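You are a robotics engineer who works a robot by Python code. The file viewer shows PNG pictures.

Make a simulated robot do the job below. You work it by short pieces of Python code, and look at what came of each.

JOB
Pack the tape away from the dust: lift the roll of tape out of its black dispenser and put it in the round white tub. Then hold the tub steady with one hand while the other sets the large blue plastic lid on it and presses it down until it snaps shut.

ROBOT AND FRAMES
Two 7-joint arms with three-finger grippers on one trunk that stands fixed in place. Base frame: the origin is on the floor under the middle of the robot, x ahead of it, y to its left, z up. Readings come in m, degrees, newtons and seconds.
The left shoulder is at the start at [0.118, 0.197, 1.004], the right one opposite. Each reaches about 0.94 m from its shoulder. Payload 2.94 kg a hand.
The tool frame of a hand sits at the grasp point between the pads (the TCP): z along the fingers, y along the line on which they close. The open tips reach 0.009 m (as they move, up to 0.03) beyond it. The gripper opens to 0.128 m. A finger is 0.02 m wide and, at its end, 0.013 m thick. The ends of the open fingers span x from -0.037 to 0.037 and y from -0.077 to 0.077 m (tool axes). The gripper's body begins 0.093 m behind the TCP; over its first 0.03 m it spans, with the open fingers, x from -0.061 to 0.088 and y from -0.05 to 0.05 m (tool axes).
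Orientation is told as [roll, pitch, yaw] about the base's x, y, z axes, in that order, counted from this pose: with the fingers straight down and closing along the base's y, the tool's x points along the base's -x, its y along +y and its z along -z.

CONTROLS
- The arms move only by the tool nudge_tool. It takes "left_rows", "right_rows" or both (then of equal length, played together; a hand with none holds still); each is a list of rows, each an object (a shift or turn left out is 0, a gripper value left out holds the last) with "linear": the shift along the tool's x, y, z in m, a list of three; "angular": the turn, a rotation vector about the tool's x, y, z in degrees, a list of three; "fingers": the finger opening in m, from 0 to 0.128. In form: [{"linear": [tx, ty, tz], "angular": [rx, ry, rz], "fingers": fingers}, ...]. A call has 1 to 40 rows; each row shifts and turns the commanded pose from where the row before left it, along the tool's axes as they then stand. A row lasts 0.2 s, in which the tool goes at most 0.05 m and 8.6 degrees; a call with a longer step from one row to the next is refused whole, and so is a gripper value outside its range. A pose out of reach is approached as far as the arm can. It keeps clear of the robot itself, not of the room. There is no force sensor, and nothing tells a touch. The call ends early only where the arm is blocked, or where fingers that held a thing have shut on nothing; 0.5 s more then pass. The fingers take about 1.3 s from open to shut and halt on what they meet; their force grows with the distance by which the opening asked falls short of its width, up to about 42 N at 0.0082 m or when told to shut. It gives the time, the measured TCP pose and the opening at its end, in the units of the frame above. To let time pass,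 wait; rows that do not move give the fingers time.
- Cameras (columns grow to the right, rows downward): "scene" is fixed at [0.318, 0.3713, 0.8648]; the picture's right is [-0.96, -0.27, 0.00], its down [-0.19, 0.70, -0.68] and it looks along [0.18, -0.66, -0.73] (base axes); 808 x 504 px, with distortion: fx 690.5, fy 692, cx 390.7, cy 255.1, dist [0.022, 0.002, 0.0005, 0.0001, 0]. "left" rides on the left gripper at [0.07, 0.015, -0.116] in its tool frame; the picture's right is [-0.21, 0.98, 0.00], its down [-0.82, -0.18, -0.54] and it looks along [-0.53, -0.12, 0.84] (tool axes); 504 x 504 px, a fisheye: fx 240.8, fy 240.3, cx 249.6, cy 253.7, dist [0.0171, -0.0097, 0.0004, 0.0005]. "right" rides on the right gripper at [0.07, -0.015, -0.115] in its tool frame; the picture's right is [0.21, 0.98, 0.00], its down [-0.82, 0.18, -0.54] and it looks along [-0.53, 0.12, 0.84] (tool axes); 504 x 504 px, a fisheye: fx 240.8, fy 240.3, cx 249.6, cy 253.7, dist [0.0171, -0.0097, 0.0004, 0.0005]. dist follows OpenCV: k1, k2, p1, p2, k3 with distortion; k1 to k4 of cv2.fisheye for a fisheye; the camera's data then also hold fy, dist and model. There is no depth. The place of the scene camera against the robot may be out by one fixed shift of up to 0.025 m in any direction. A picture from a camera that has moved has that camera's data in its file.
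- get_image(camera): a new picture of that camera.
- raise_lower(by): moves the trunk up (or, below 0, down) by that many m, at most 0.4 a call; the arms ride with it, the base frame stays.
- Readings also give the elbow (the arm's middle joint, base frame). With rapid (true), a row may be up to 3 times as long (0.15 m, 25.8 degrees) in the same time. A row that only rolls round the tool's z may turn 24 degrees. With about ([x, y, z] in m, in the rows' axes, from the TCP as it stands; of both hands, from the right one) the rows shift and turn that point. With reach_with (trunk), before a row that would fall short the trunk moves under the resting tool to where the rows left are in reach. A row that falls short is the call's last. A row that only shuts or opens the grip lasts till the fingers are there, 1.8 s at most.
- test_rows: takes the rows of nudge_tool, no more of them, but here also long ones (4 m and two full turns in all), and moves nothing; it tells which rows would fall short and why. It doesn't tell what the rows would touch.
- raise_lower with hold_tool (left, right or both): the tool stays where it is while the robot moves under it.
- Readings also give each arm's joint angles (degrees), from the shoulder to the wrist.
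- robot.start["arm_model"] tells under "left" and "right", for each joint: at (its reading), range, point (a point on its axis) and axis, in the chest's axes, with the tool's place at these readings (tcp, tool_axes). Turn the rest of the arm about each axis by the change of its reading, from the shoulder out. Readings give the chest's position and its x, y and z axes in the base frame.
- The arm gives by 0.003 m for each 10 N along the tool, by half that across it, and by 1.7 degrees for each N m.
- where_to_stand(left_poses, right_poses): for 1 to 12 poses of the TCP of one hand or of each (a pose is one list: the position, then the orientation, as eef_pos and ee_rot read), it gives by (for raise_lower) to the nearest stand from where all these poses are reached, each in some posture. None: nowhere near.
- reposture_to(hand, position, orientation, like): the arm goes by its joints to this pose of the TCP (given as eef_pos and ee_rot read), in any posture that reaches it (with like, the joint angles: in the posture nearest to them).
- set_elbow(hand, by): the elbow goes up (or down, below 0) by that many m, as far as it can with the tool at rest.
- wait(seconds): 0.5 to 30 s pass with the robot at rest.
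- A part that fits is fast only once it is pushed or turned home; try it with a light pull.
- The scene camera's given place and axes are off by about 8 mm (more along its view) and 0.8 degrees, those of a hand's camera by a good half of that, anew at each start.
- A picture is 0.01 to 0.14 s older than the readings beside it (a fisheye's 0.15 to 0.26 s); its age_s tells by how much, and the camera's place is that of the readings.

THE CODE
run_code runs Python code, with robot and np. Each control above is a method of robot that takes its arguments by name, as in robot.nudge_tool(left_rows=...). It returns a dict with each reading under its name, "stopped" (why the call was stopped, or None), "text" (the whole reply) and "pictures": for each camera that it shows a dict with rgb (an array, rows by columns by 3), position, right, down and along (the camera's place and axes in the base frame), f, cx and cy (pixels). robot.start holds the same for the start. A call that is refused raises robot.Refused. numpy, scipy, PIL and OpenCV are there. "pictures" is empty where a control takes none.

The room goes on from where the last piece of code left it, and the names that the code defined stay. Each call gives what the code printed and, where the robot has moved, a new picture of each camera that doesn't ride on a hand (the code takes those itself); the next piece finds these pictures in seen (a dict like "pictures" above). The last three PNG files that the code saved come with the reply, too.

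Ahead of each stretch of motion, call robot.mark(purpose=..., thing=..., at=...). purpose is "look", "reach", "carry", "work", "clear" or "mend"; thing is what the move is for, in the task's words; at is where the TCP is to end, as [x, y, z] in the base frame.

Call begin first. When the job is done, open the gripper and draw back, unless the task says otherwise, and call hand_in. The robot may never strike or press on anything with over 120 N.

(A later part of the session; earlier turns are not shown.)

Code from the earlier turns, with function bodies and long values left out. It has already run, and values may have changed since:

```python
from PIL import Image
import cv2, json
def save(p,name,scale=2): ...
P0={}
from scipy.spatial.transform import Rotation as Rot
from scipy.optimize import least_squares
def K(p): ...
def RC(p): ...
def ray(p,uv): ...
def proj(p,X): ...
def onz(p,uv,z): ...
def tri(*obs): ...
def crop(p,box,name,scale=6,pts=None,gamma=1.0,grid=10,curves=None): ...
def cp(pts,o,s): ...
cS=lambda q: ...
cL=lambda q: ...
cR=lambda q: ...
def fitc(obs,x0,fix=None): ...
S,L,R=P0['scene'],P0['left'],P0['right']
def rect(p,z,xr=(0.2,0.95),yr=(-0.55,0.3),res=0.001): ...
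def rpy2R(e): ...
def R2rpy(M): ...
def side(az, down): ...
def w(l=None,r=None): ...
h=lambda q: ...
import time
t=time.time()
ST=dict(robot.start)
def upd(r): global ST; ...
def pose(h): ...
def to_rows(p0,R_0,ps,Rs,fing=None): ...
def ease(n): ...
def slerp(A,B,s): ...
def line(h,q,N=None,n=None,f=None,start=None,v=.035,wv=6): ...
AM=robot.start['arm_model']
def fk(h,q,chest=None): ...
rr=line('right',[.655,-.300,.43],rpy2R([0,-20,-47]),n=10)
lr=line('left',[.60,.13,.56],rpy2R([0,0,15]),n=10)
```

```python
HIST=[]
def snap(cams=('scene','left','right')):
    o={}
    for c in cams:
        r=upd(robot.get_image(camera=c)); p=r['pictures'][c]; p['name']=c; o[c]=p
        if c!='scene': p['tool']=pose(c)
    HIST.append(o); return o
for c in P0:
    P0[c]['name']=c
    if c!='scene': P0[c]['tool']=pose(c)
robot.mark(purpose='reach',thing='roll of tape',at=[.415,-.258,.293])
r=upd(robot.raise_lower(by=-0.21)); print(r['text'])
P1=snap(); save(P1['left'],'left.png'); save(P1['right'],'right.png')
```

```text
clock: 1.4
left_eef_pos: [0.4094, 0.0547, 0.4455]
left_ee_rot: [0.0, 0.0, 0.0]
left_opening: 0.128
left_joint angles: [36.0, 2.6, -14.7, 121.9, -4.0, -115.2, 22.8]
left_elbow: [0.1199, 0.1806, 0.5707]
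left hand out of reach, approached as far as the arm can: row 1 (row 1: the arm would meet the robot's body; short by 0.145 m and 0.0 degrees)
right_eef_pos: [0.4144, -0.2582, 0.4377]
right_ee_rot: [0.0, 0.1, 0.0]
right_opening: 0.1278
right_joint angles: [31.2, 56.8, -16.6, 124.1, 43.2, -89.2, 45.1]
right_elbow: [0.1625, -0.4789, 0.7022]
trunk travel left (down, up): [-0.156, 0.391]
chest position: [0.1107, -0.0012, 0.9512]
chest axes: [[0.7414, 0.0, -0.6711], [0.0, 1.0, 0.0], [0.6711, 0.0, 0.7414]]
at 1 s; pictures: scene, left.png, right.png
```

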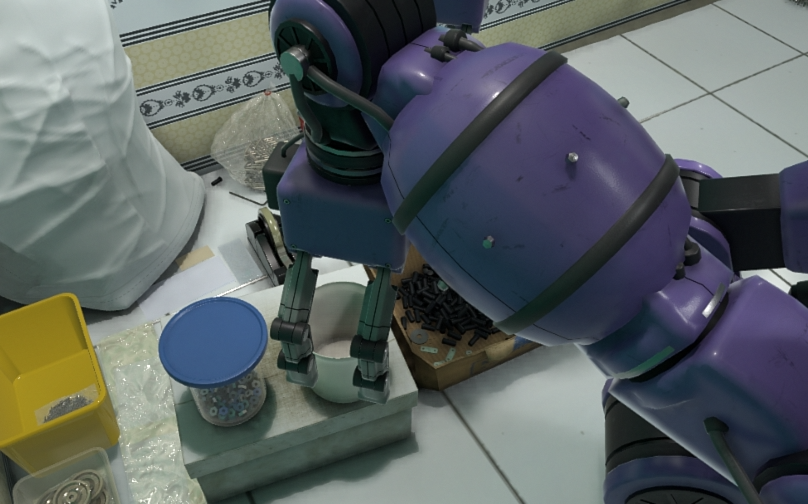

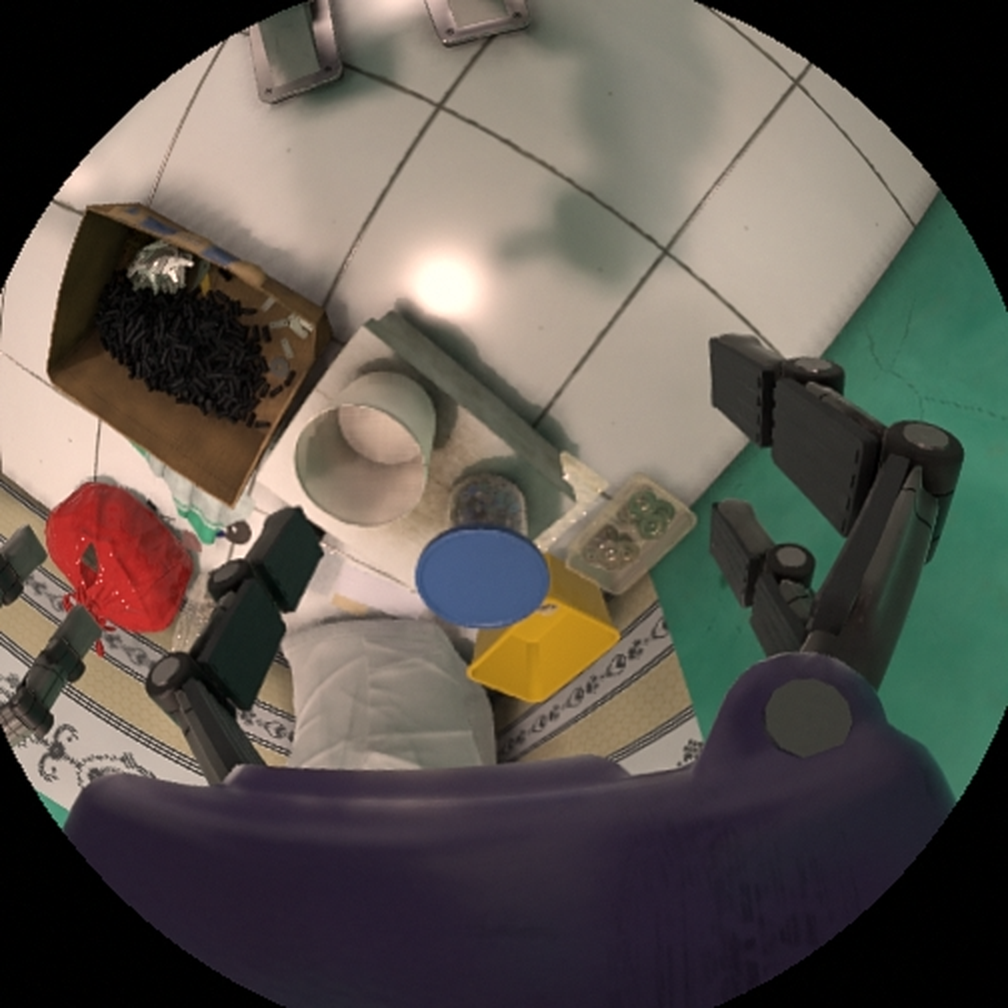

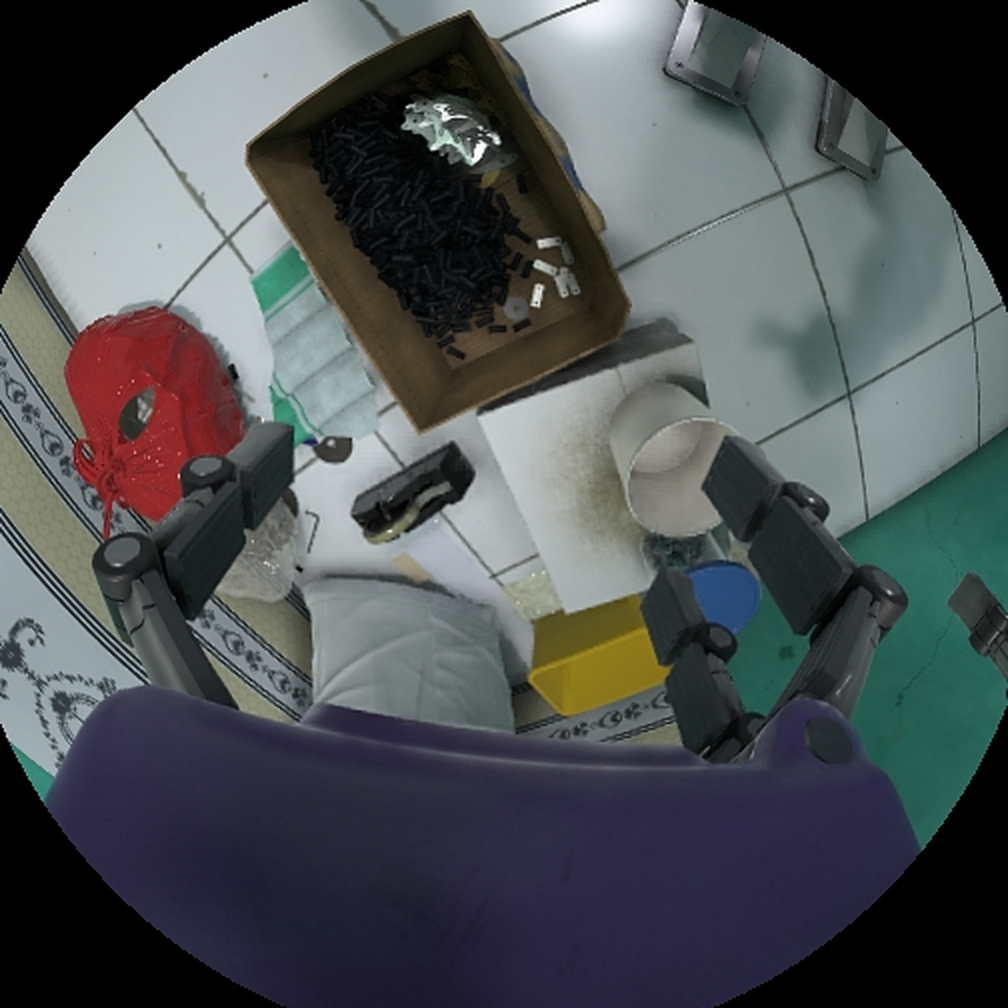

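```python
def ik(h,p,M,q0,elbow_y=None,chest=None,wreg=1e-4):
    rg=np.array(AM[h]['range']);q0=np.clip(np.array(q0,float),rg[:,0]+1,rg[:,1]-1)
    def res(q):
        P,N,pts=fk(h,q,chest)
        o=list(P-p)+list(0.3*Rot.from_matrix(M.T@N).as_rotvec())+list(wreg*np.radians(q-q0))
        if elbow_y is not None:o.append(0.1*(pts[3][1]-elbow_y))
        return o
    s=least_squares(res,q0,bounds=(rg[:,0],rg[:,1])); return s.x.round(1),np.abs(s.fun[:6]).max().round(4),fk(h,s.x,chest)[2][3].round(3)
q0=np.array(ST['left_joint angles'])
for ey in (.28,.32,.36):
    q,e,el=ik('left',np.array([.60,.13,.49]),rpy2R([0,0,15]),q0,ey); print(ey,q,e,el,np.linalg.norm(el-S['position']).round(3))
    print([fk('left',q0+(q-q0)*s)[0].round(3).tolist() for s in (.25,.5,.75)])
```

```text
0.28 [  62.9   25.6  -10.4   99.3   26.1 -113.2   45.4] 0.0 [0.317 0.28  0.621] 0.26
[[0.454, 0.066, 0.441], [0.501, 0.084, 0.447], [0.551, 0.105, 0.463]]
0.32 [  64.9   33.8  -18.7   99.5   36.1 -108.5   53.7] 0.0 [0.334 0.32  0.645] 0.226
[[0.455, 0.06, 0.441], [0.502, 0.075, 0.446], [0.551, 0.099, 0.461]]
0.36 [  69.2   43.2  -29.9   99.7   46.9 -101.2   62.3] 0.0 [0.357 0.36  0.684] 0.185
[[0.459, 0.049, 0.443], [0.505, 0.06, 0.447], [0.552, 0.089, 0.461]]
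at 1 s; pictures: none, as the robot has not moved
```

```python
q,e,el=ik('left',np.array([.60,.13,.49]),rpy2R([0,0,15]),q0,.35)
robot.mark(purpose='reach',thing='large blue plastic lid',at=[.60,.13,.49])
r=upd(robot.reposture_to(hand='left',position=[.60,.13,.49],orientation=[0,0,15],like=q.tolist())); print(r['text'])
P2=snap()
rr=line('right',[.668,-.312,.355],rpy2R([0,-12,-47]),n=9,f=.075)
t=robot.test_rows(right_rows=rr)['text']; print(t)
if 'every row' in t and not r['stopped']:
    robot.mark(purpose='reach',thing='roll of tape',at=[.668,-.312,.21])
    r=upd(robot.nudge_tool(right_rows=rr)); print(r['text'])
    P3=snap(); save(P3['left'],'left.png'); save(P3['right'],'right.png')
```

```text
Traceback (most recent call last):
  File "code10", line 4, in <module>
    r=upd(robot.reposture_to(hand='left',position=[.60,.13,.49],orientation=[0,0,15],like=q.tolist())); print(r['text'])
          ~~~~~~~~~~~~~~~~~~^^^^^^^^^^^^^^^^^^^^^^^^^^^^^^^^^^^^^^^^^^^^^^^^^^^^^^^^^^^^^^^^^^^^^^^^^
Refused: it found no way there; nothing moved
at 1 s; pictures: scene
```

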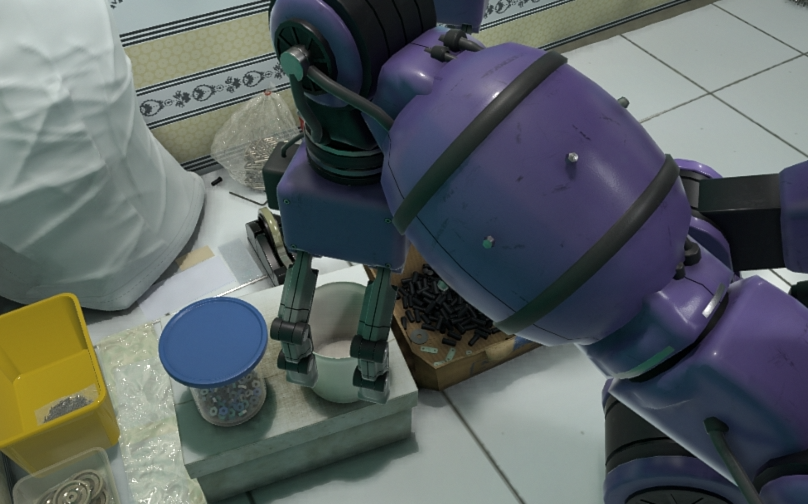

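```python
for q_,e in [([.60,.13,.49],[0,0,15]),([.60,.13,.49],[0,-10,0]),([.60,.13,.49],[0,-20,0]),([.60,.13,.46],[0,0,0]),([.55,.16,.46],[0,0,0]),([.50,.18,.46],[0,0,0]),([.41,.055,.40],[0,0,0])]:
    print(q_,e,robot.test_rows(left_rows=line('left',q_,rpy2R(e),n=9))['text'])
for ey in (.22,.26,.3,.35,.4):
    print(ey,ik('left',*pose('left'),q0,ey))
```

```text
[0.6, 0.13, 0.49] [0, 0, 15] left hand would fall short: row 1, 2, 3, 4, 5, 6, 7, 8, 9 (row 1: the arm would meet the robot's body; short by 0.013 m and 1.0 degrees; the last pose is in reach with the trunk moved by -0.05 m; with reach_with the robot looks for a place from which the rows are in reach)
[0.6, 0.13, 0.49] [0, -10, 0] left hand would fall short: row 7, 8, 9 (row 7: the arm would meet the robot's body; short by 0.019 m and 1.0 degrees; the last pose is in reach with the trunk moved by -0.1 m; with reach_with the robot looks for a place from which the rows are in reach)
[0.6, 0.13, 0.49] [0, -20, 0] every row is in reach
[0.6, 0.13, 0.46] [0, 0, 0] left hand would fall short: row 1, 2, 3, 4, 5, 6, 7, 8, 9 (row 1: the arm would meet the robot's body; short by 0.007 m and 0.0 degrees; another posture of the arm reaches the last pose; with reach_with the robot looks for a place from which the rows are in reach)
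[0.55, 0.16, 0.46] [0, 0, 0] left hand would fall short: row 1, 2, 3, 4, 5, 6, 7, 8, 9 (row 1: the arm would meet the robot's body; short by 0.005 m and 0.0 degrees; the last pose is in reach with the trunk moved by 0.05 m; with reach_with the robot looks for a place from which the rows are in reach)
[0.5, 0.18, 0.46] [0, 0, 0] left hand would fall short: row 1, 2, 3, 4, 5, 6, 7, 8, 9 (row 1: the arm would meet the robot's body; short by 0.004 m and 0.0 degrees; another posture of the arm reaches the last pose; with reach_with the robot looks for a place from which the rows are in reach)
[0.41, 0.055, 0.4] [0, 0, 0] every row is in reach
0.22 (array([  38.4,   11.2,  -20.1,  122.2,    5. , -115. ,   33.4]), np.float64(0.0008), array([0.142, 0.228, 0.568]))
0.26 (array([  40.9,   17.3,  -24.2,  122.3,   11.6, -114.3,   41.2]), np.float64(0.0), array([0.165, 0.26 , 0.573]))
0.3 (array([  44.8,   25.3,  -30.2,  122.5,   20. , -111.7,   51.2]), np.float64(0.0), array([0.199, 0.3  , 0.587]))
0.35 (array([  52.9,   36.8,  -41.3,  122.9,   31.4, -105.1,   65.7]), np.float64(0.0), array([0.258, 0.35 , 0.622]))
0.4 (array([ 75.4,  51.9, -68.9, 123.7,  45.8, -87.5,  87.4]), np.float64(0.0001), array([0.372, 0.388, 0.72 ]))
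at 1 s; pictures: scene
```

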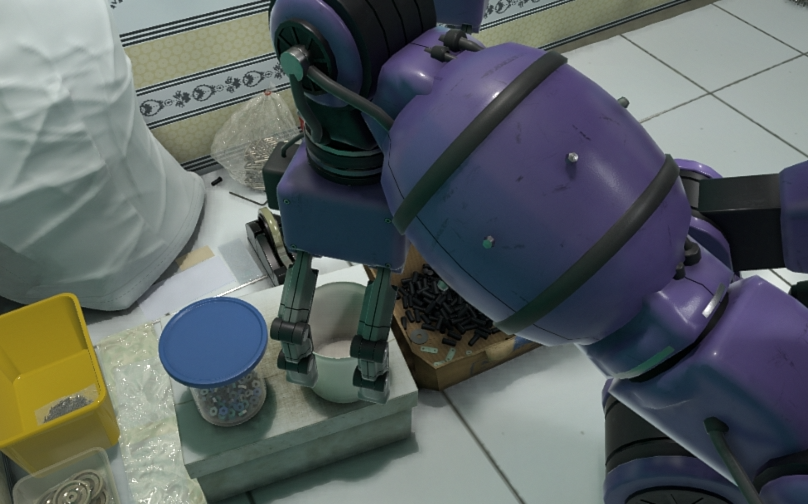

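```python
rr=line('right',[.668,-.312,.355],rpy2R([0,-12,-47]),n=9,f=.075)
lr=line('left',[.60,.13,.465],rpy2R([0,-20,0]),n=9)
t=robot.test_rows(right_rows=rr,left_rows=lr)['text']; print(t)
if 'every row' in t:
    robot.mark(purpose='reach',thing='roll of tape',at=[.668,-.312,.21])
    r=upd(robot.nudge_tool(right_rows=rr,left_rows=lr)); print(r['text'])
    P2=snap()
    r=upd(robot.raise_lower(by=-0.145)); print(r['text'])
    P3=snap(); save(P3['left'],'left.png'); save(P3['right'],'right.png')
```

```text
every row is in reach
clock: 3.7
left_eef_pos: [0.5997, 0.1316, 0.4649]
left_ee_rot: [-0.1, -19.7, 0.2]
left_opening: 0.128
left_joint angles: [49.1, 11.3, -1.9, 109.8, 1.8, -95.9, 16.1]
left_elbow: [0.2163, 0.2245, 0.5768]
right_eef_pos: [0.6672, -0.3129, 0.3579]
right_ee_rot: [0.1, -11.9, -46.7]
right_opening: 0.0749
right_joint angles: [60.2, 38.2, -14.0, 72.7, 25.7, -79.0, 65.4]
right_elbow: [0.3135, -0.3571, 0.6474]
left joints allow a turn about the tool's z of: [40.0, -60.0]
right joints allow a turn about the tool's z of: [170.0, -260.0]
trunk travel left (down, up): [-0.156, 0.391]
chest position: [0.111, -0.0012, 0.9512]
chest axes: [[0.7412, 0.0, -0.6712], [-0.0001, 1.0, 0.0], [0.6712, 0.0001, 0.7412]]
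clock: 6.0
left_eef_pos: [0.6005, 0.1305, 0.3193]
left_ee_rot: [-0.1, -19.7, 0.2]
left_opening: 0.128
left_joint angles: [48.6, 9.9, -1.1, 116.4, -0.7, -96.7, 14.7]
left_elbow: [0.2172, 0.2153, 0.4256]
right_eef_pos: [0.668, -0.3129, 0.2106]
right_ee_rot: [0.3, -12.1, -46.8]
right_opening: 0.0749
right_joint angles: [57.6, 30.3, 0.9, 81.3, 14.3, -84.1, 57.5]
right_elbow: [0.3012, -0.3229, 0.4644]
trunk travel left (down, up): [-0.011, 0.536]
chest position: [0.1507, -0.0009, 0.8106]
chest axes: [[0.6733, 0.0, -0.7394], [0.0, 1.0, 0.0], [0.7394, 0.0, 0.6733]]
at 6 s; pictures: scene, left.png, right.png
```

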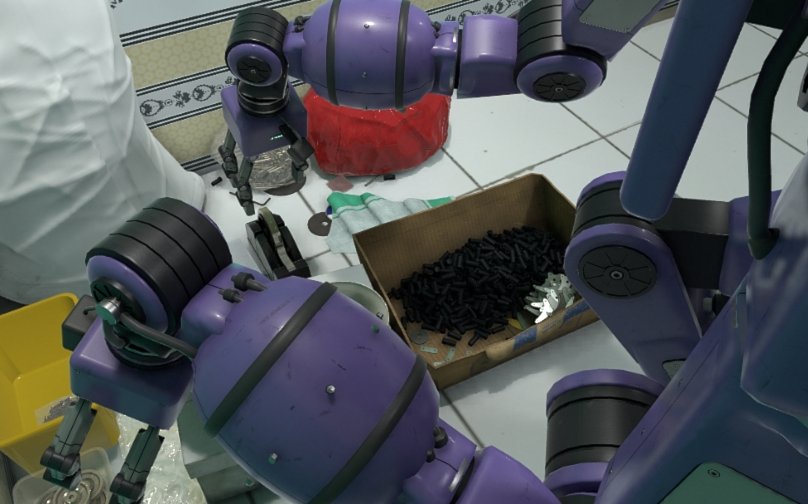

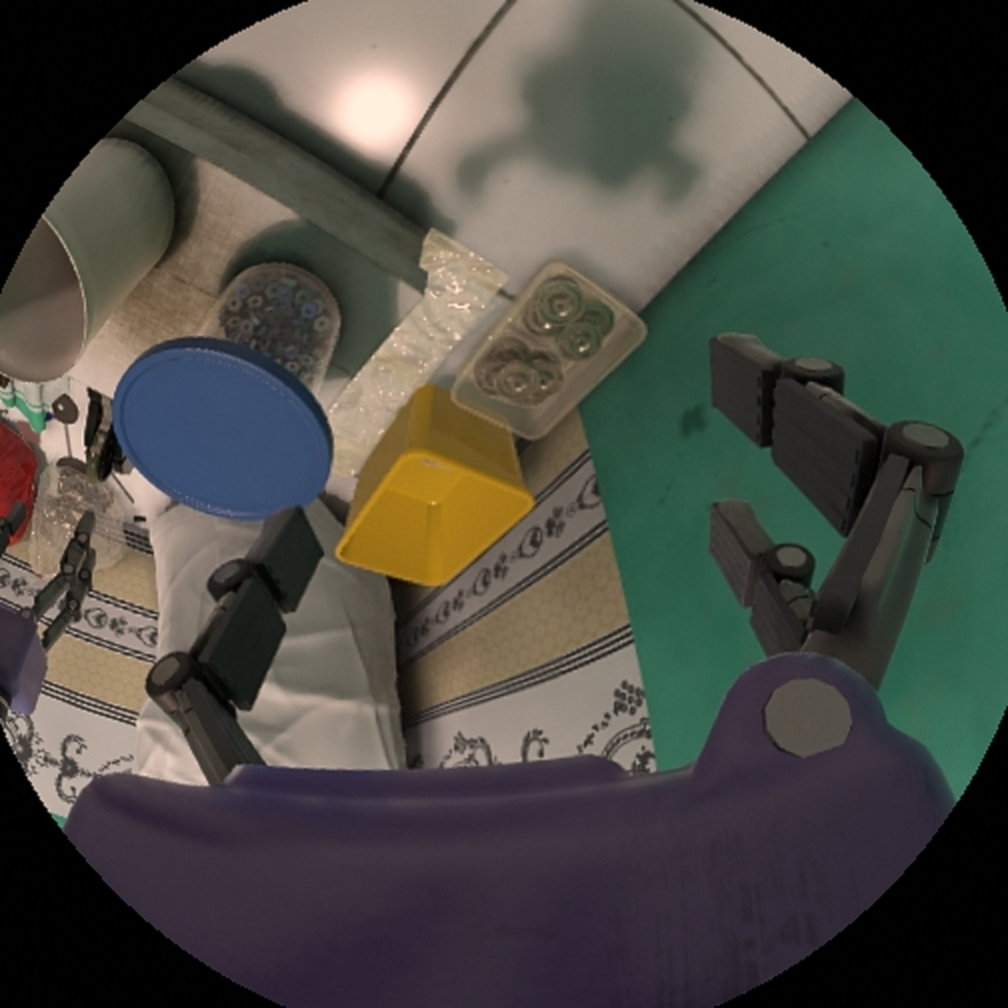

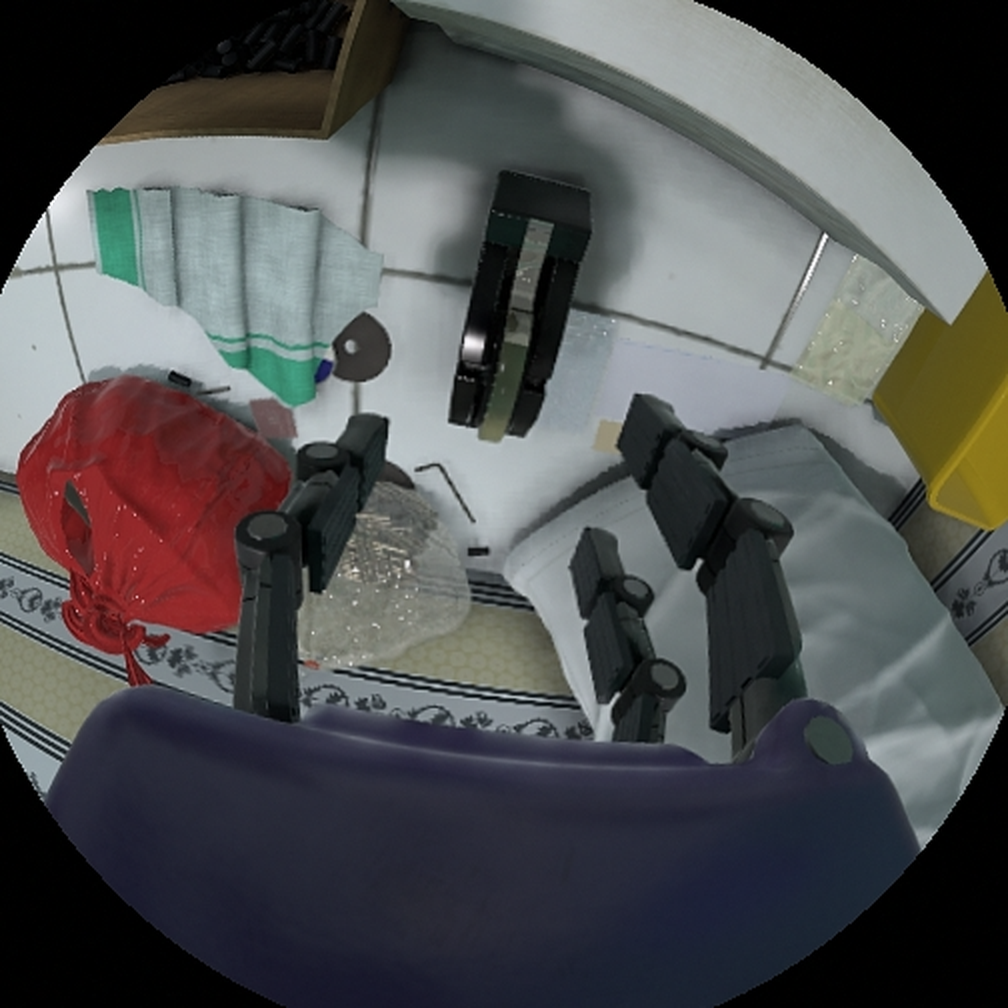

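```python
views=[P0['left'],P1['left'],P2['left'],P3['left'],P0['right'],P1['right'],P2['right'],P3['right'],P3['scene']]
ims=[rect(p,0,(0.1,1.0),(-0.8,0.5),.002) for p in views]
Image.fromarray(np.vstack([np.hstack(ims[i:i+3]) for i in (0,3,6)])).save('a.png')
crop(P3['scene'],(235,195,325,290),'b.png',10,gamma=.55)
crop(P3['right'],(205,75,315,235),'c.png',7,gamma=.55)
```

```text
at 6 s; pictures: a.png, b.png, c.png
```

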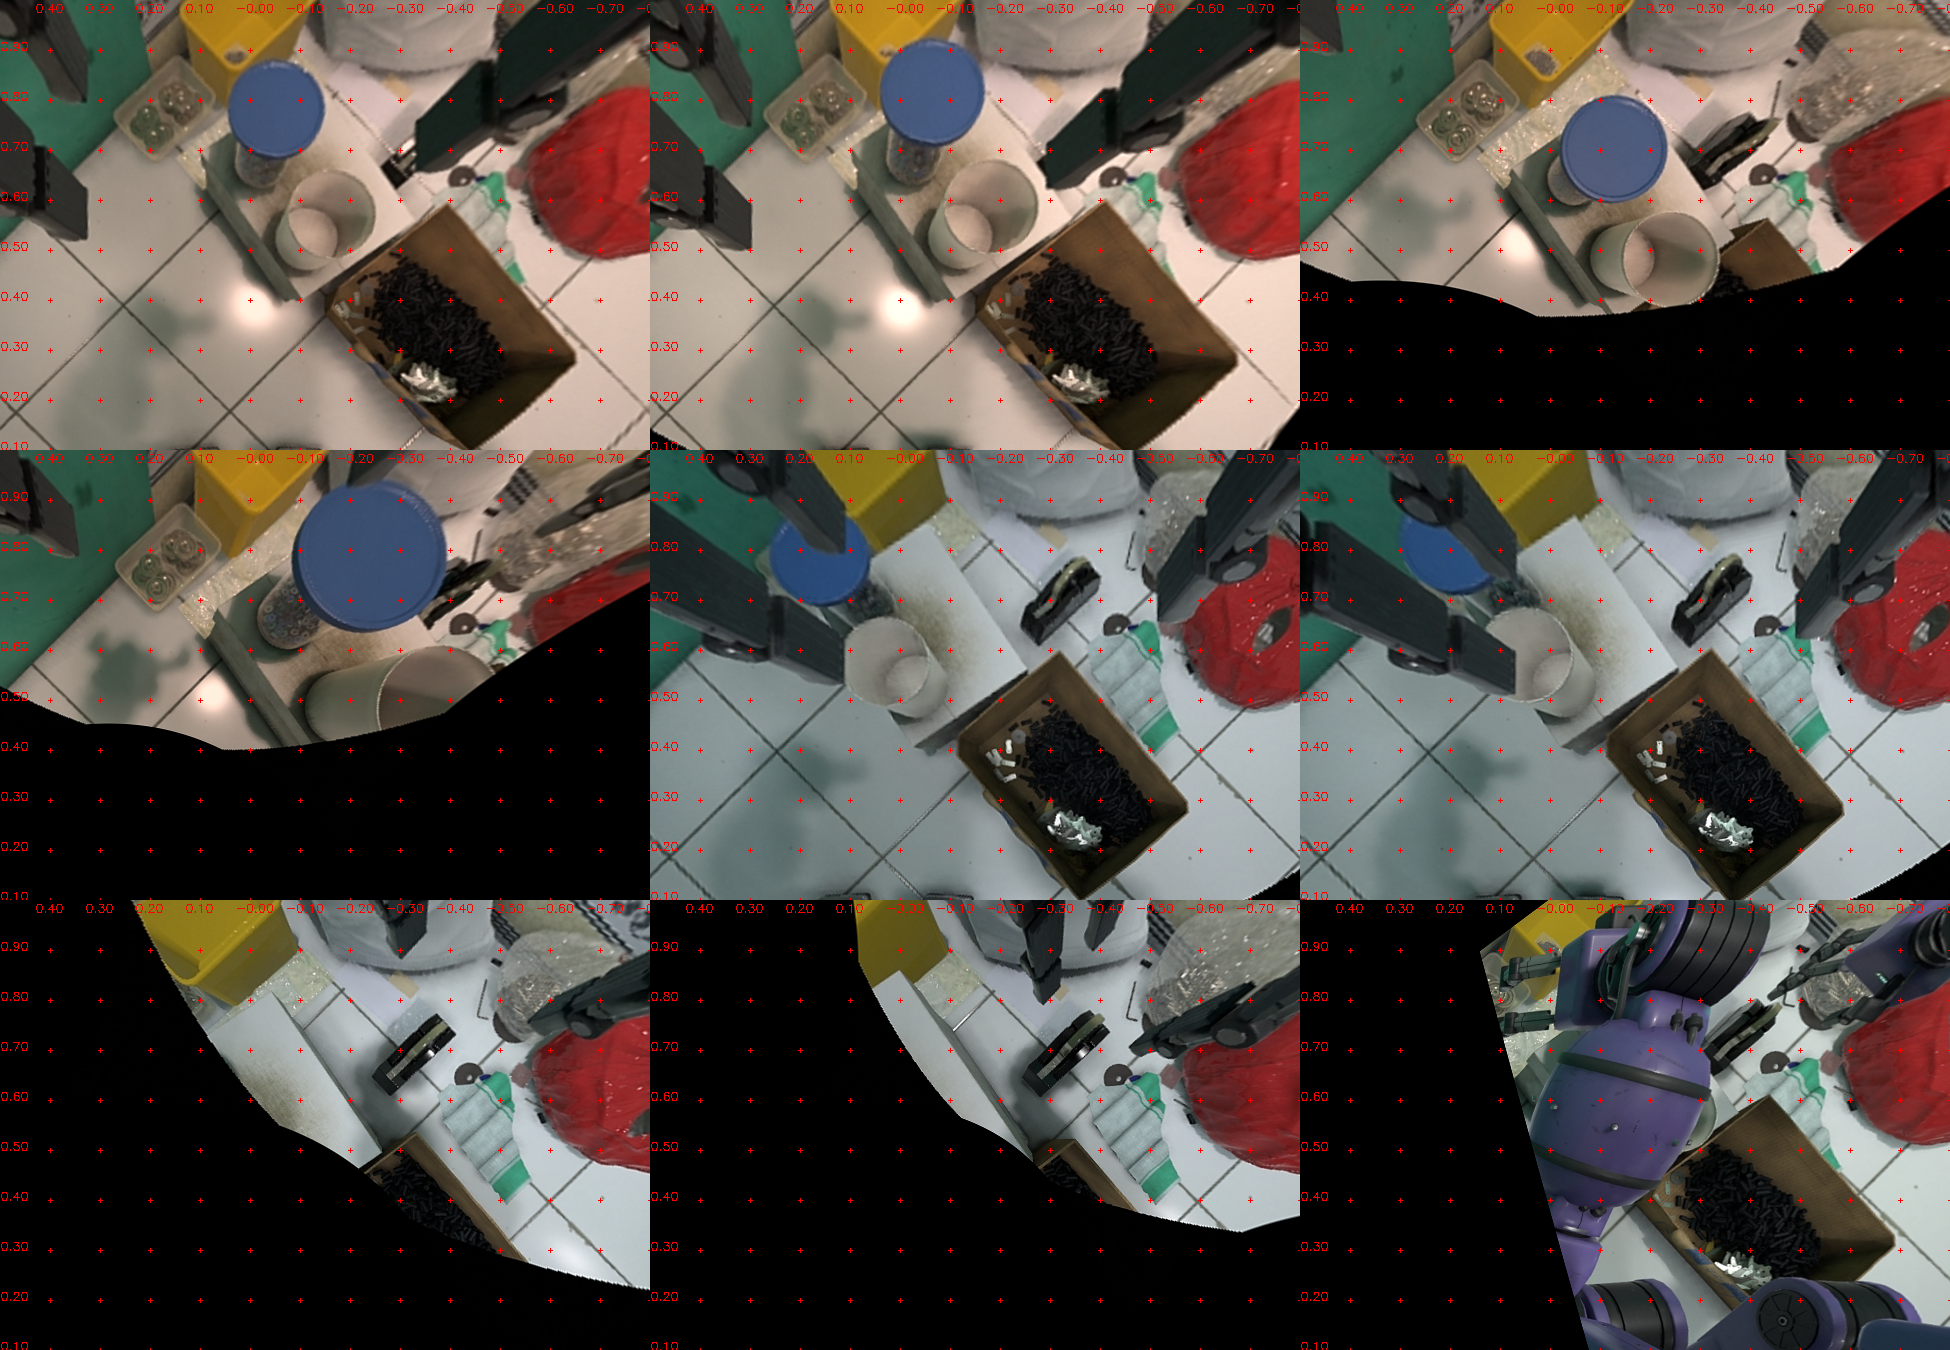

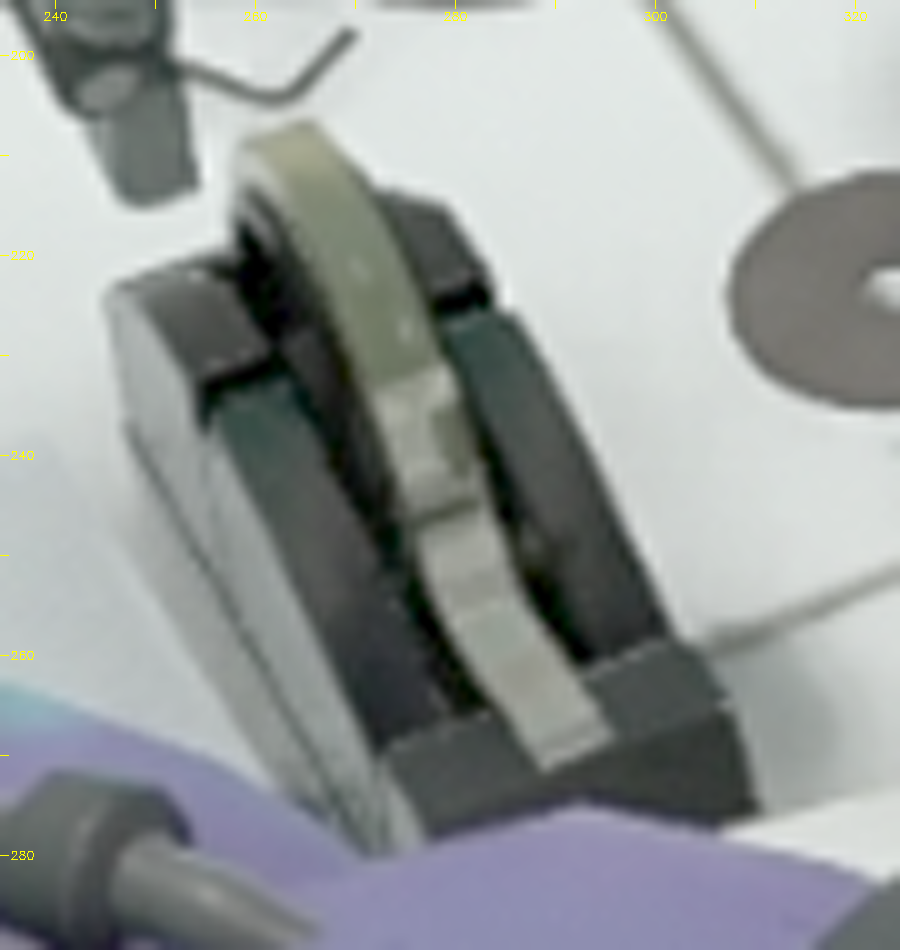

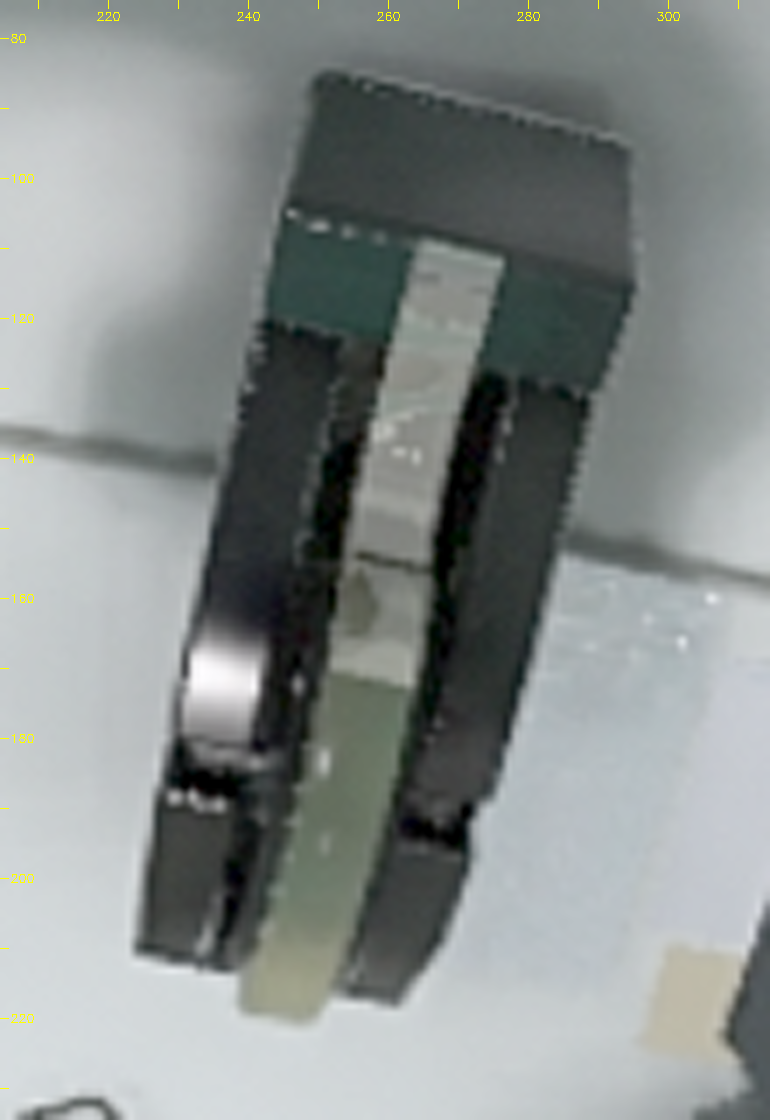

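```python
CAL={'left':np.zeros(6),'right':np.zeros(6),'scene':np.zeros(6)}
def cal(p,C=None):
    c=(C or CAL)[p['name']]; M=RC(p); q=dict(p)
    q['position']=p['position']+M@c[:3]; N=M@Rot.from_rotvec(c[3:]).as_matrix()
    q['right'],q['down'],q['along']=N[:,0],N[:,1],N[:,2]; return q
def patch(p,c,half,res=.001):
    n=int(round(half/res)); g=np.arange(-n,n+1)*res
    X,Y=np.meshgrid(c[0]+g,c[1]+g,indexing='ij'); uv=proj(p,np.c_[X.ravel(),Y.ravel(),np.full(X.size,c[2])]).astype(np.float32)
    a=cv2.remap(p['rgb'],uv[:,0].reshape(X.shape),uv[:,1].reshape(X.shape),cv2.INTER_CUBIC).astype(np.float32)
    return cv2.GaussianBlur(a,(0,0),1.5)
def match(pr,p,c,half,srch):
    T=patch(pr,c,half); I=patch(p,c,half+srch)
    m=cv2.matchTemplate(I,T,cv2.TM_CCOEFF_NORMED); i,j=np.unravel_index(m.argmax(),m.shape)
    if min(i,j)==0 or max(i,j)==m.shape[0]-1: return None,0
    di=(m[i-1,j]-m[i+1,j])/(2*(m[i-1,j]-2*m[i,j]+m[i+1,j])); dj=(m[i,j-1]-m[i,j+1])/(2*(m[i,j-1]-2*m[i,j]+m[i,j+1]))
    n=(m.shape[0]-1)/2
    return proj(p,[c[0]+(i+di-n)*.001,c[1]+(j+dj-n)*.001,c[2]])[0],m[i,j]
views=[P0['left'],P1['left'],P2['left'],P3['left'],P0['right'],P1['right'],P2['right'],P3['right'],P3['scene'],P0['scene']]
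feats=[(1,(.39,.253,0),.03),(1,(.177,.04,0),.03),(1,(.177,.467,0),.03),(7,(.65,-.43,.001),.028),(7,(.762,-.458,.001),.02),(7,(.835,-.47,.001),.015),(6,(.83,-.305,.001),.035),
(6,(.82,-.183,0),.022),(6,(.42,-.52,.004),.03),(6,(.39,-.61,0),.03),(5,(.395,-.61,0),.03),(7,(.88,-.483,.003),.015),(7,(.64,-.49,.005),.025),(5,(.425,-.237,.006),.025),(5,(.48,-.3,.008),.025),(5,(.35,-.26,.008),.025),
(3,(.685,.145,.002),.02),(3,(.605,.465,0),.03),(2,(.89,.03,.008),.025),(3,(.80,.15,.01),.03),(3,(.735,.20,.01),.03),(1,(.394,-.074,.111),.012),(5,(.52,-.2576,.112),.012),(6,(.64,-.54,.002),.018),(2,(.84,-.2,.001),.035),(5,(.29,-.27,.008),.02)]
def getobs(srch,thr=.85):
    O=[]
    for k,(ri,c,hf) in enumerate(feats):
        uv0=proj(views[ri],c)[0]; pr=cal(views[ri]); c2=onz(pr,uv0,c[2])[0]; o=[(k,ri,uv0)]
        for vi,p in enumerate(views):
            if vi==ri: continue
            uv,s=match(pr,cal(p),c2,hf,srch*(2.5 if p['name']=='scene' and srch>.012 else 1))
            if s>thr:o.append((k,vi,uv))
        if len(o)>1:O+=o
    return O
def ba(O,extra=None):
    def un(x): return {'left':x[:6],'right':x[6:12],'scene':x[12:18]},x[18:].reshape(-1,3)
    F=np.array([f[1] for f in feats])
    def res(x):
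        C,X=un(x); V=[cal(p,C) for p in views]; o=[]
        for vi in range(len(V)):
            s=[q for q in O if q[1]==vi]
            if s:o+=list(((proj(V[vi],X[[q[0] for q in s]])-np.array([q[2] for q in s]))/.4).ravel())
        for n in ('left','right'):o+=list(C[n][:3]/.003)+list(C[n][3:]/.006)
        o+=list(C['scene'][:3]/.02)+list(C['scene'][3:]/.012)
        o+=list((X[:,2]-F[:,2])/np.where(F[:,2]<.0015,.001,.006))+list(((X-F)[:,:2]/.1).ravel())
        return np.array(o)
    s=least_squares(res,np.r_[CAL['left'],CAL['right'],CAL['scene'],F.ravel()],loss='soft_l1',x_scale=.01)
    C,X=un(s.x); e=np.abs(s.fun[:2*len(O)])*.4
    print(len(O),'median px',np.median(e).round(2),'max',e.max().round(2))
    sd=np.sqrt(np.diag(np.linalg.inv(s.jac.T@s.jac)))[:18]
    for i,n in enumerate(C):print(n,(C[n][:3]*1000).round(1),np.degrees(C[n][3:]).round(2),'sd',(sd[6*i:6*i+3]*1000).round(1))
    return C,X
O=getobs(.016); CAL,X=ba(O)
O=getobs(.008,.8); CAL,X=ba(O)
print([(k,[q[1] for q in O if q[0]==k]) for k in range(len(feats))]); print(X.round(3))
```

```text
115 median px 0.2 max 6.35
left [1.2 1.7 0.8] [-0.25 -0.65 -0.04] sd [1.9 2.  1.3]
right [ 3.   6.8 -4.9] [ 0.51 -0.32 -0.36] sd [1.8 1.2 1.1]
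scene [35.5 10.9  4.5] [-0.12 -0.79  0.72] sd [9.9 8.  7.3]
119 median px 0.19 max 1.44
left [ 2.3 -0.1 -0.5] [-0.31 -0.59 -0.17] sd [2.1 1.8 1.3]
right [ 3.8  5.6 -6.6] [ 0.4  -0.24 -0.41] sd [1.9 1.1 1.1]
scene [ 14.3  -1.6 -12. ] [-0.74  0.21  0.6 ] sd [6.8 5.4 3.9]
[(0, [1, 0, 4, 5]), (1, [1, 0, 4, 5]), (2, [1, 0, 4, 5]), (3, [7, 1, 2, 3, 4, 5, 6, 8, 9]), (4, [7, 4, 5, 6]), (5, [7, 2, 3, 4, 5, 6, 9]), (6, [6, 0, 1, 2, 4, 5, 9]), (7, [6, 4, 5, 7]), (8, [6, 4, 5, 7]), (9, [6, 4, 5, 7]), (10, [5, 4, 6, 7]), (11, [7, 2, 3, 4, 5, 6, 8, 9]), (12, [7, 0, 1, 2, 3, 4, 6, 8, 9]), (13, [5, 0, 1, 4]), (14, [5, 0, 1, 4]), (15, [5, 0, 1, 4, 8, 9]), (16, [3, 0, 1, 2]), (17, [3, 2]), (18, [2, 0]), (19, []), (20, [3, 0, 1, 2]), (21, [1, 0]), (22, [5, 4]), (23, [6, 0, 1, 2, 3, 4, 7, 8]), (24, [2, 1, 4, 5, 6, 7, 9]), (25, [5, 4])]
[[ 0.393  0.249 -0.   ]
 [ 0.179  0.037 -0.   ]
 [ 0.182  0.461  0.   ]
 [ 0.651 -0.432  0.001]
 [ 0.765 -0.46   0.001]
 [ 0.839 -0.472  0.001]
 [ 0.831 -0.302  0.001]
 [ 0.819 -0.179 -0.   ]
 [ 0.414 -0.524  0.005]
 [ 0.383 -0.617  0.   ]
 [ 0.395 -0.617  0.   ]
 [ 0.885 -0.483  0.004]
 [ 0.64  -0.489  0.01 ]
 [ 0.424 -0.236  0.005]
 [ 0.48  -0.3    0.006]
 [ 0.348 -0.26   0.006]
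 [ 0.687  0.142  0.   ]
 [ 0.607  0.462 -0.   ]
 [ 0.89   0.026  0.013]
 [ 0.8    0.15   0.01 ]
 [ 0.735  0.197  0.012]
 [ 0.396 -0.077  0.111]
 [ 0.522 -0.256  0.111]
 [ 0.637 -0.542  0.003]
 [ 0.842 -0.21   0.001]
 [ 0.287 -0.27   0.008]]
at 6 s; pictures: none, as the robot has not moved
```

```python
S3,R3=cal(P3['scene']),cal(P3['right'])
s_=lambda q:cp([q],(235,195),10); r_=lambda q:cp([q],(205,75),7)
for n,a,b in [('tail start L',(368,392),(410,690)),('tail start R',(441,362),(327,672)),('tail end L',(543,772),(503,260)),('tail end R',(612,738),(415,238)),('cutter L',(378,748),(592,397)),('cutter R',(682,637),(263,320)),('slot L far',(200,383),(470,848)),('slot R far',(486,283),(165,795)),('slot R near',(510,318),(178,745)),('end R',(442,204),(135,952)),('end L',(108,290),(402,1005))]:
    X_,e=tri((S3,s_(a)),(R3,r_(b)));print(n,X_.round(4),e)
# side views in the roll's plane
def plane_view(p,o,u,v,ur,vr,res=.00025,gamma=.55):
    us=np.arange(ur[0],ur[1],res);vs=np.arange(vr[1],vr[0],-res);U,V=np.meshgrid(us,vs)
    uv=proj(p,o+U.reshape(-1,1)*u+V.reshape(-1,1)*v).astype(np.float32)
    a=cv2.remap(p['rgb'],uv[:,0].reshape(U.shape),uv[:,1].reshape(U.shape),cv2.INTER_CUBIC)
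    a=np.ascontiguousarray(((a/255.)**gamma*255).astype(np.uint8))
    for x in np.arange(np.ceil(ur[0]/.02)*.02,ur[1],.02):
        for y in np.arange(np.ceil(vr[0]/.02)*.02,vr[1],.02):
            j,i=int(round((x-ur[0])/res)),int(round((vr[1]-y)/res));cv2.drawMarker(a,(j,i),(255,0,0),0,5)
            cv2.putText(a,'%.2f'%x,(j-15,12),0,.4,(255,0,0));cv2.putText(a,'%.2f'%y,(0,i),0,.4,(255,0,0))
    return a
A_=(tri((S3,s_((368,392))),(R3,r_((410,690))))[0]+tri((S3,s_((441,362))),(R3,r_((327,672))))[0])/2
B_=(tri((S3,s_((543,772))),(R3,r_((503,260))))[0]+tri((S3,s_((612,738))),(R3,r_((415,238))))[0])/2
for z in (.08,.09,.1):
    E=onz(R3,r_((280,1020)),z)[0];print(z,E,np.degrees(np.arctan2(*(E-B_)[[1,0]])))
u=E-B_;u[2]=0;u/=np.linalg.norm(u);nrm=np.array([-u[1],u[0],0]);o=A_*[1,1,0];ez=np.array([0,0,1.])
print(o,u)
ims=[plane_view(cal(p),o+nrm*s,u,ez,(-.08,.11),(0,.13)) for p,s in [(P0['right'],-.006),(P1['right'],-.006),(P3['scene'],.006),(P2['left'],.006)]]
Image.fromarray(np.vstack([np.hstack(ims[:2]),np.hstack(ims[2:])])).save('a.png')
```

```text
tail start L [ 0.6815 -0.3089  0.0932] [0.0002, 0.0002]
tail start R [ 0.6723 -0.3169  0.0944] [0.0003, 0.0003]
tail end L [ 0.6408 -0.2666  0.0609] [0.0007, 0.0007]
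tail end R [ 0.6317 -0.2752  0.062 ] [0.0, 0.0]
cutter L [ 0.6675 -0.2665  0.0589] [0.0002, 0.0002]
cutter R [ 0.6304 -0.3017  0.0575] [0.0003, 0.0003]
slot L far [ 0.7182 -0.3209  0.074 ] [0.0005, 0.0005]
slot R far [ 0.6852 -0.3603  0.0667] [0.0007, 0.0007]
slot R near [ 0.678  -0.3522  0.0683] [0.001, 0.001]
end R [ 0.7112 -0.3926  0.05  ] [0.0044, 0.0044]
end L [ 0.7526 -0.3563  0.052 ] [0.0003, 0.0003]
0.08 [ 0.72751591 -0.36493404  0.08      ] -45.84421380604959
0.09 [ 0.72190301 -0.36018248  0.09      ] -46.17632511884911
0.1 [ 0.7162901  -0.35543092  0.1       ] -46.55018357455614
[ 0.67688779 -0.31286625  0.        ] [ 0.68771898 -0.725977    0.        ]
at 6 s; pictures: a.png
```

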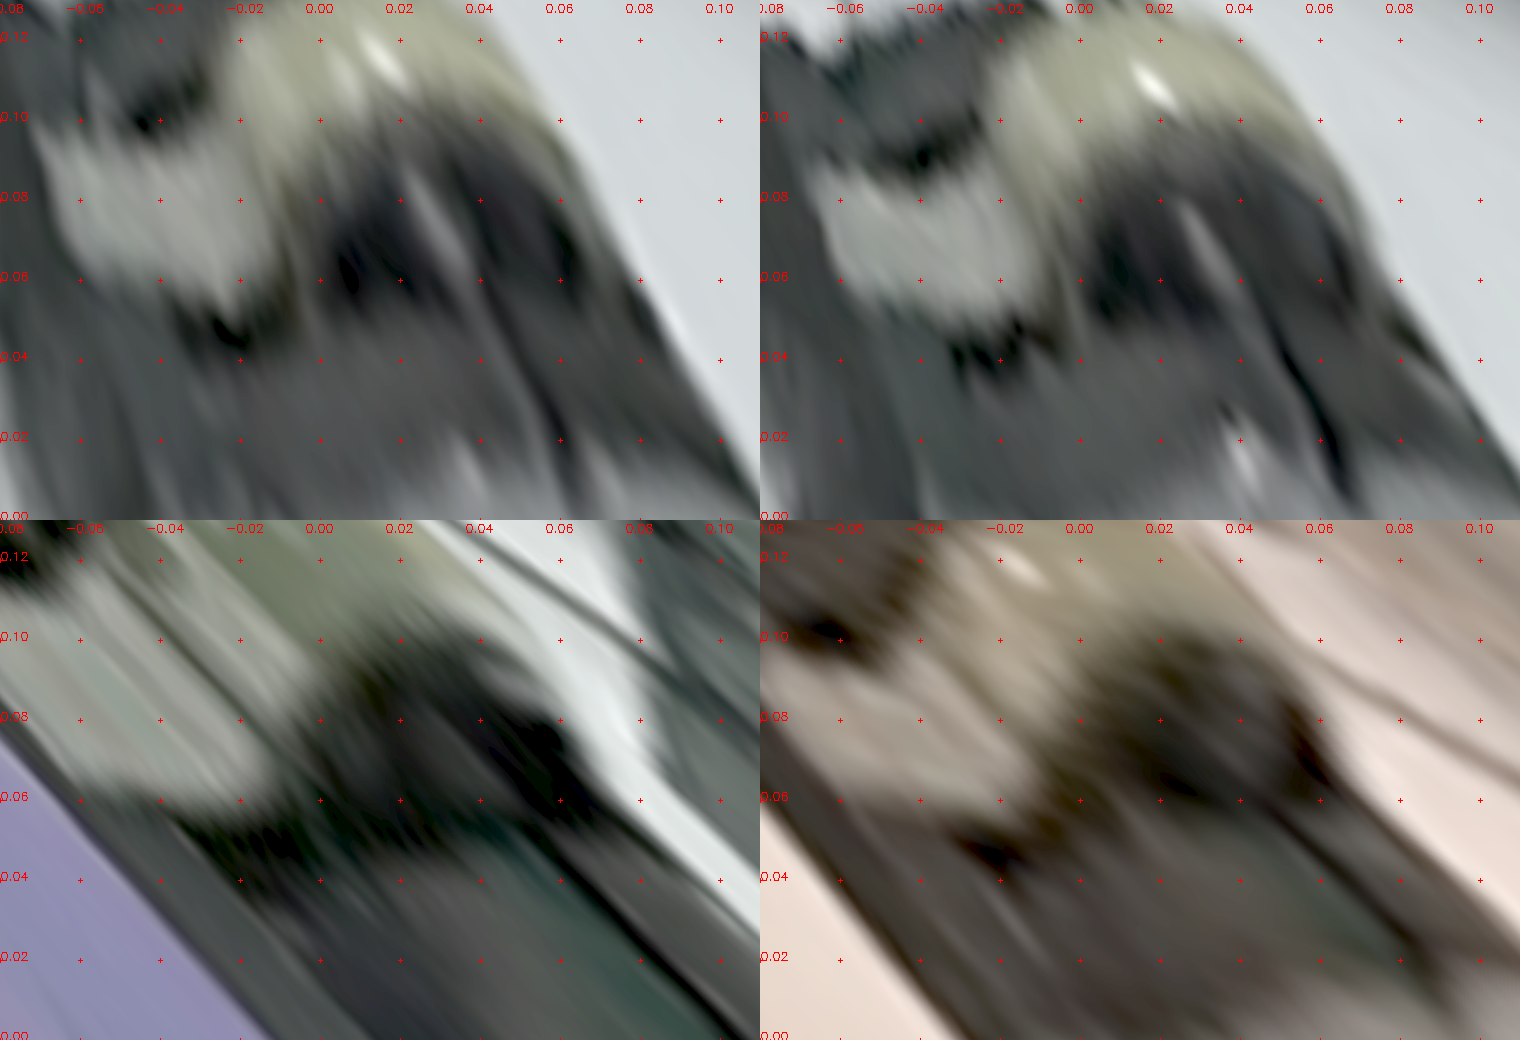

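```python
def T2B(p,X): return p['tool'][0]+np.array(X,float).reshape(-1,3)@p['tool'][1].T
def B2T(p,X): return (np.array(X,float).reshape(-1,3)-p['tool'][0])@p['tool'][1]
def seg(a,b,n=20): return np.linspace(a,b,n)
def pads(op,tz,ln=.035):
    c=[]
    for x0,x1,y in [(.017,.037,op/2),(-.037,-.017,op/2),(-.01,.01,-op/2)]:
        c+= [seg([x0,y,tz],[x1,y,tz]),seg([x0,y,tz],[x0,y,tz-ln]),seg([x1,y,tz],[x1,y,tz-ln])]
    return np.vstack(c)
p=P1['right'];crop(cal(p),(90,190,410,350),'a.png',5,gamma=.55,curves=[T2B(p,pads(.1278,.009))])
p=P3['right'];crop(cal(p),(120,180,400,340),'b.png',5,gamma=.55,curves=[T2B(p,pads(.0749,.025))])
p=P3['left'];crop(cal(p),(100,150,430,330),'c.png',5,gamma=.55,curves=[T2B(p,pads(.128,.009))])
```

```text
at 6 s; pictures: a.png, b.png, c.png
```

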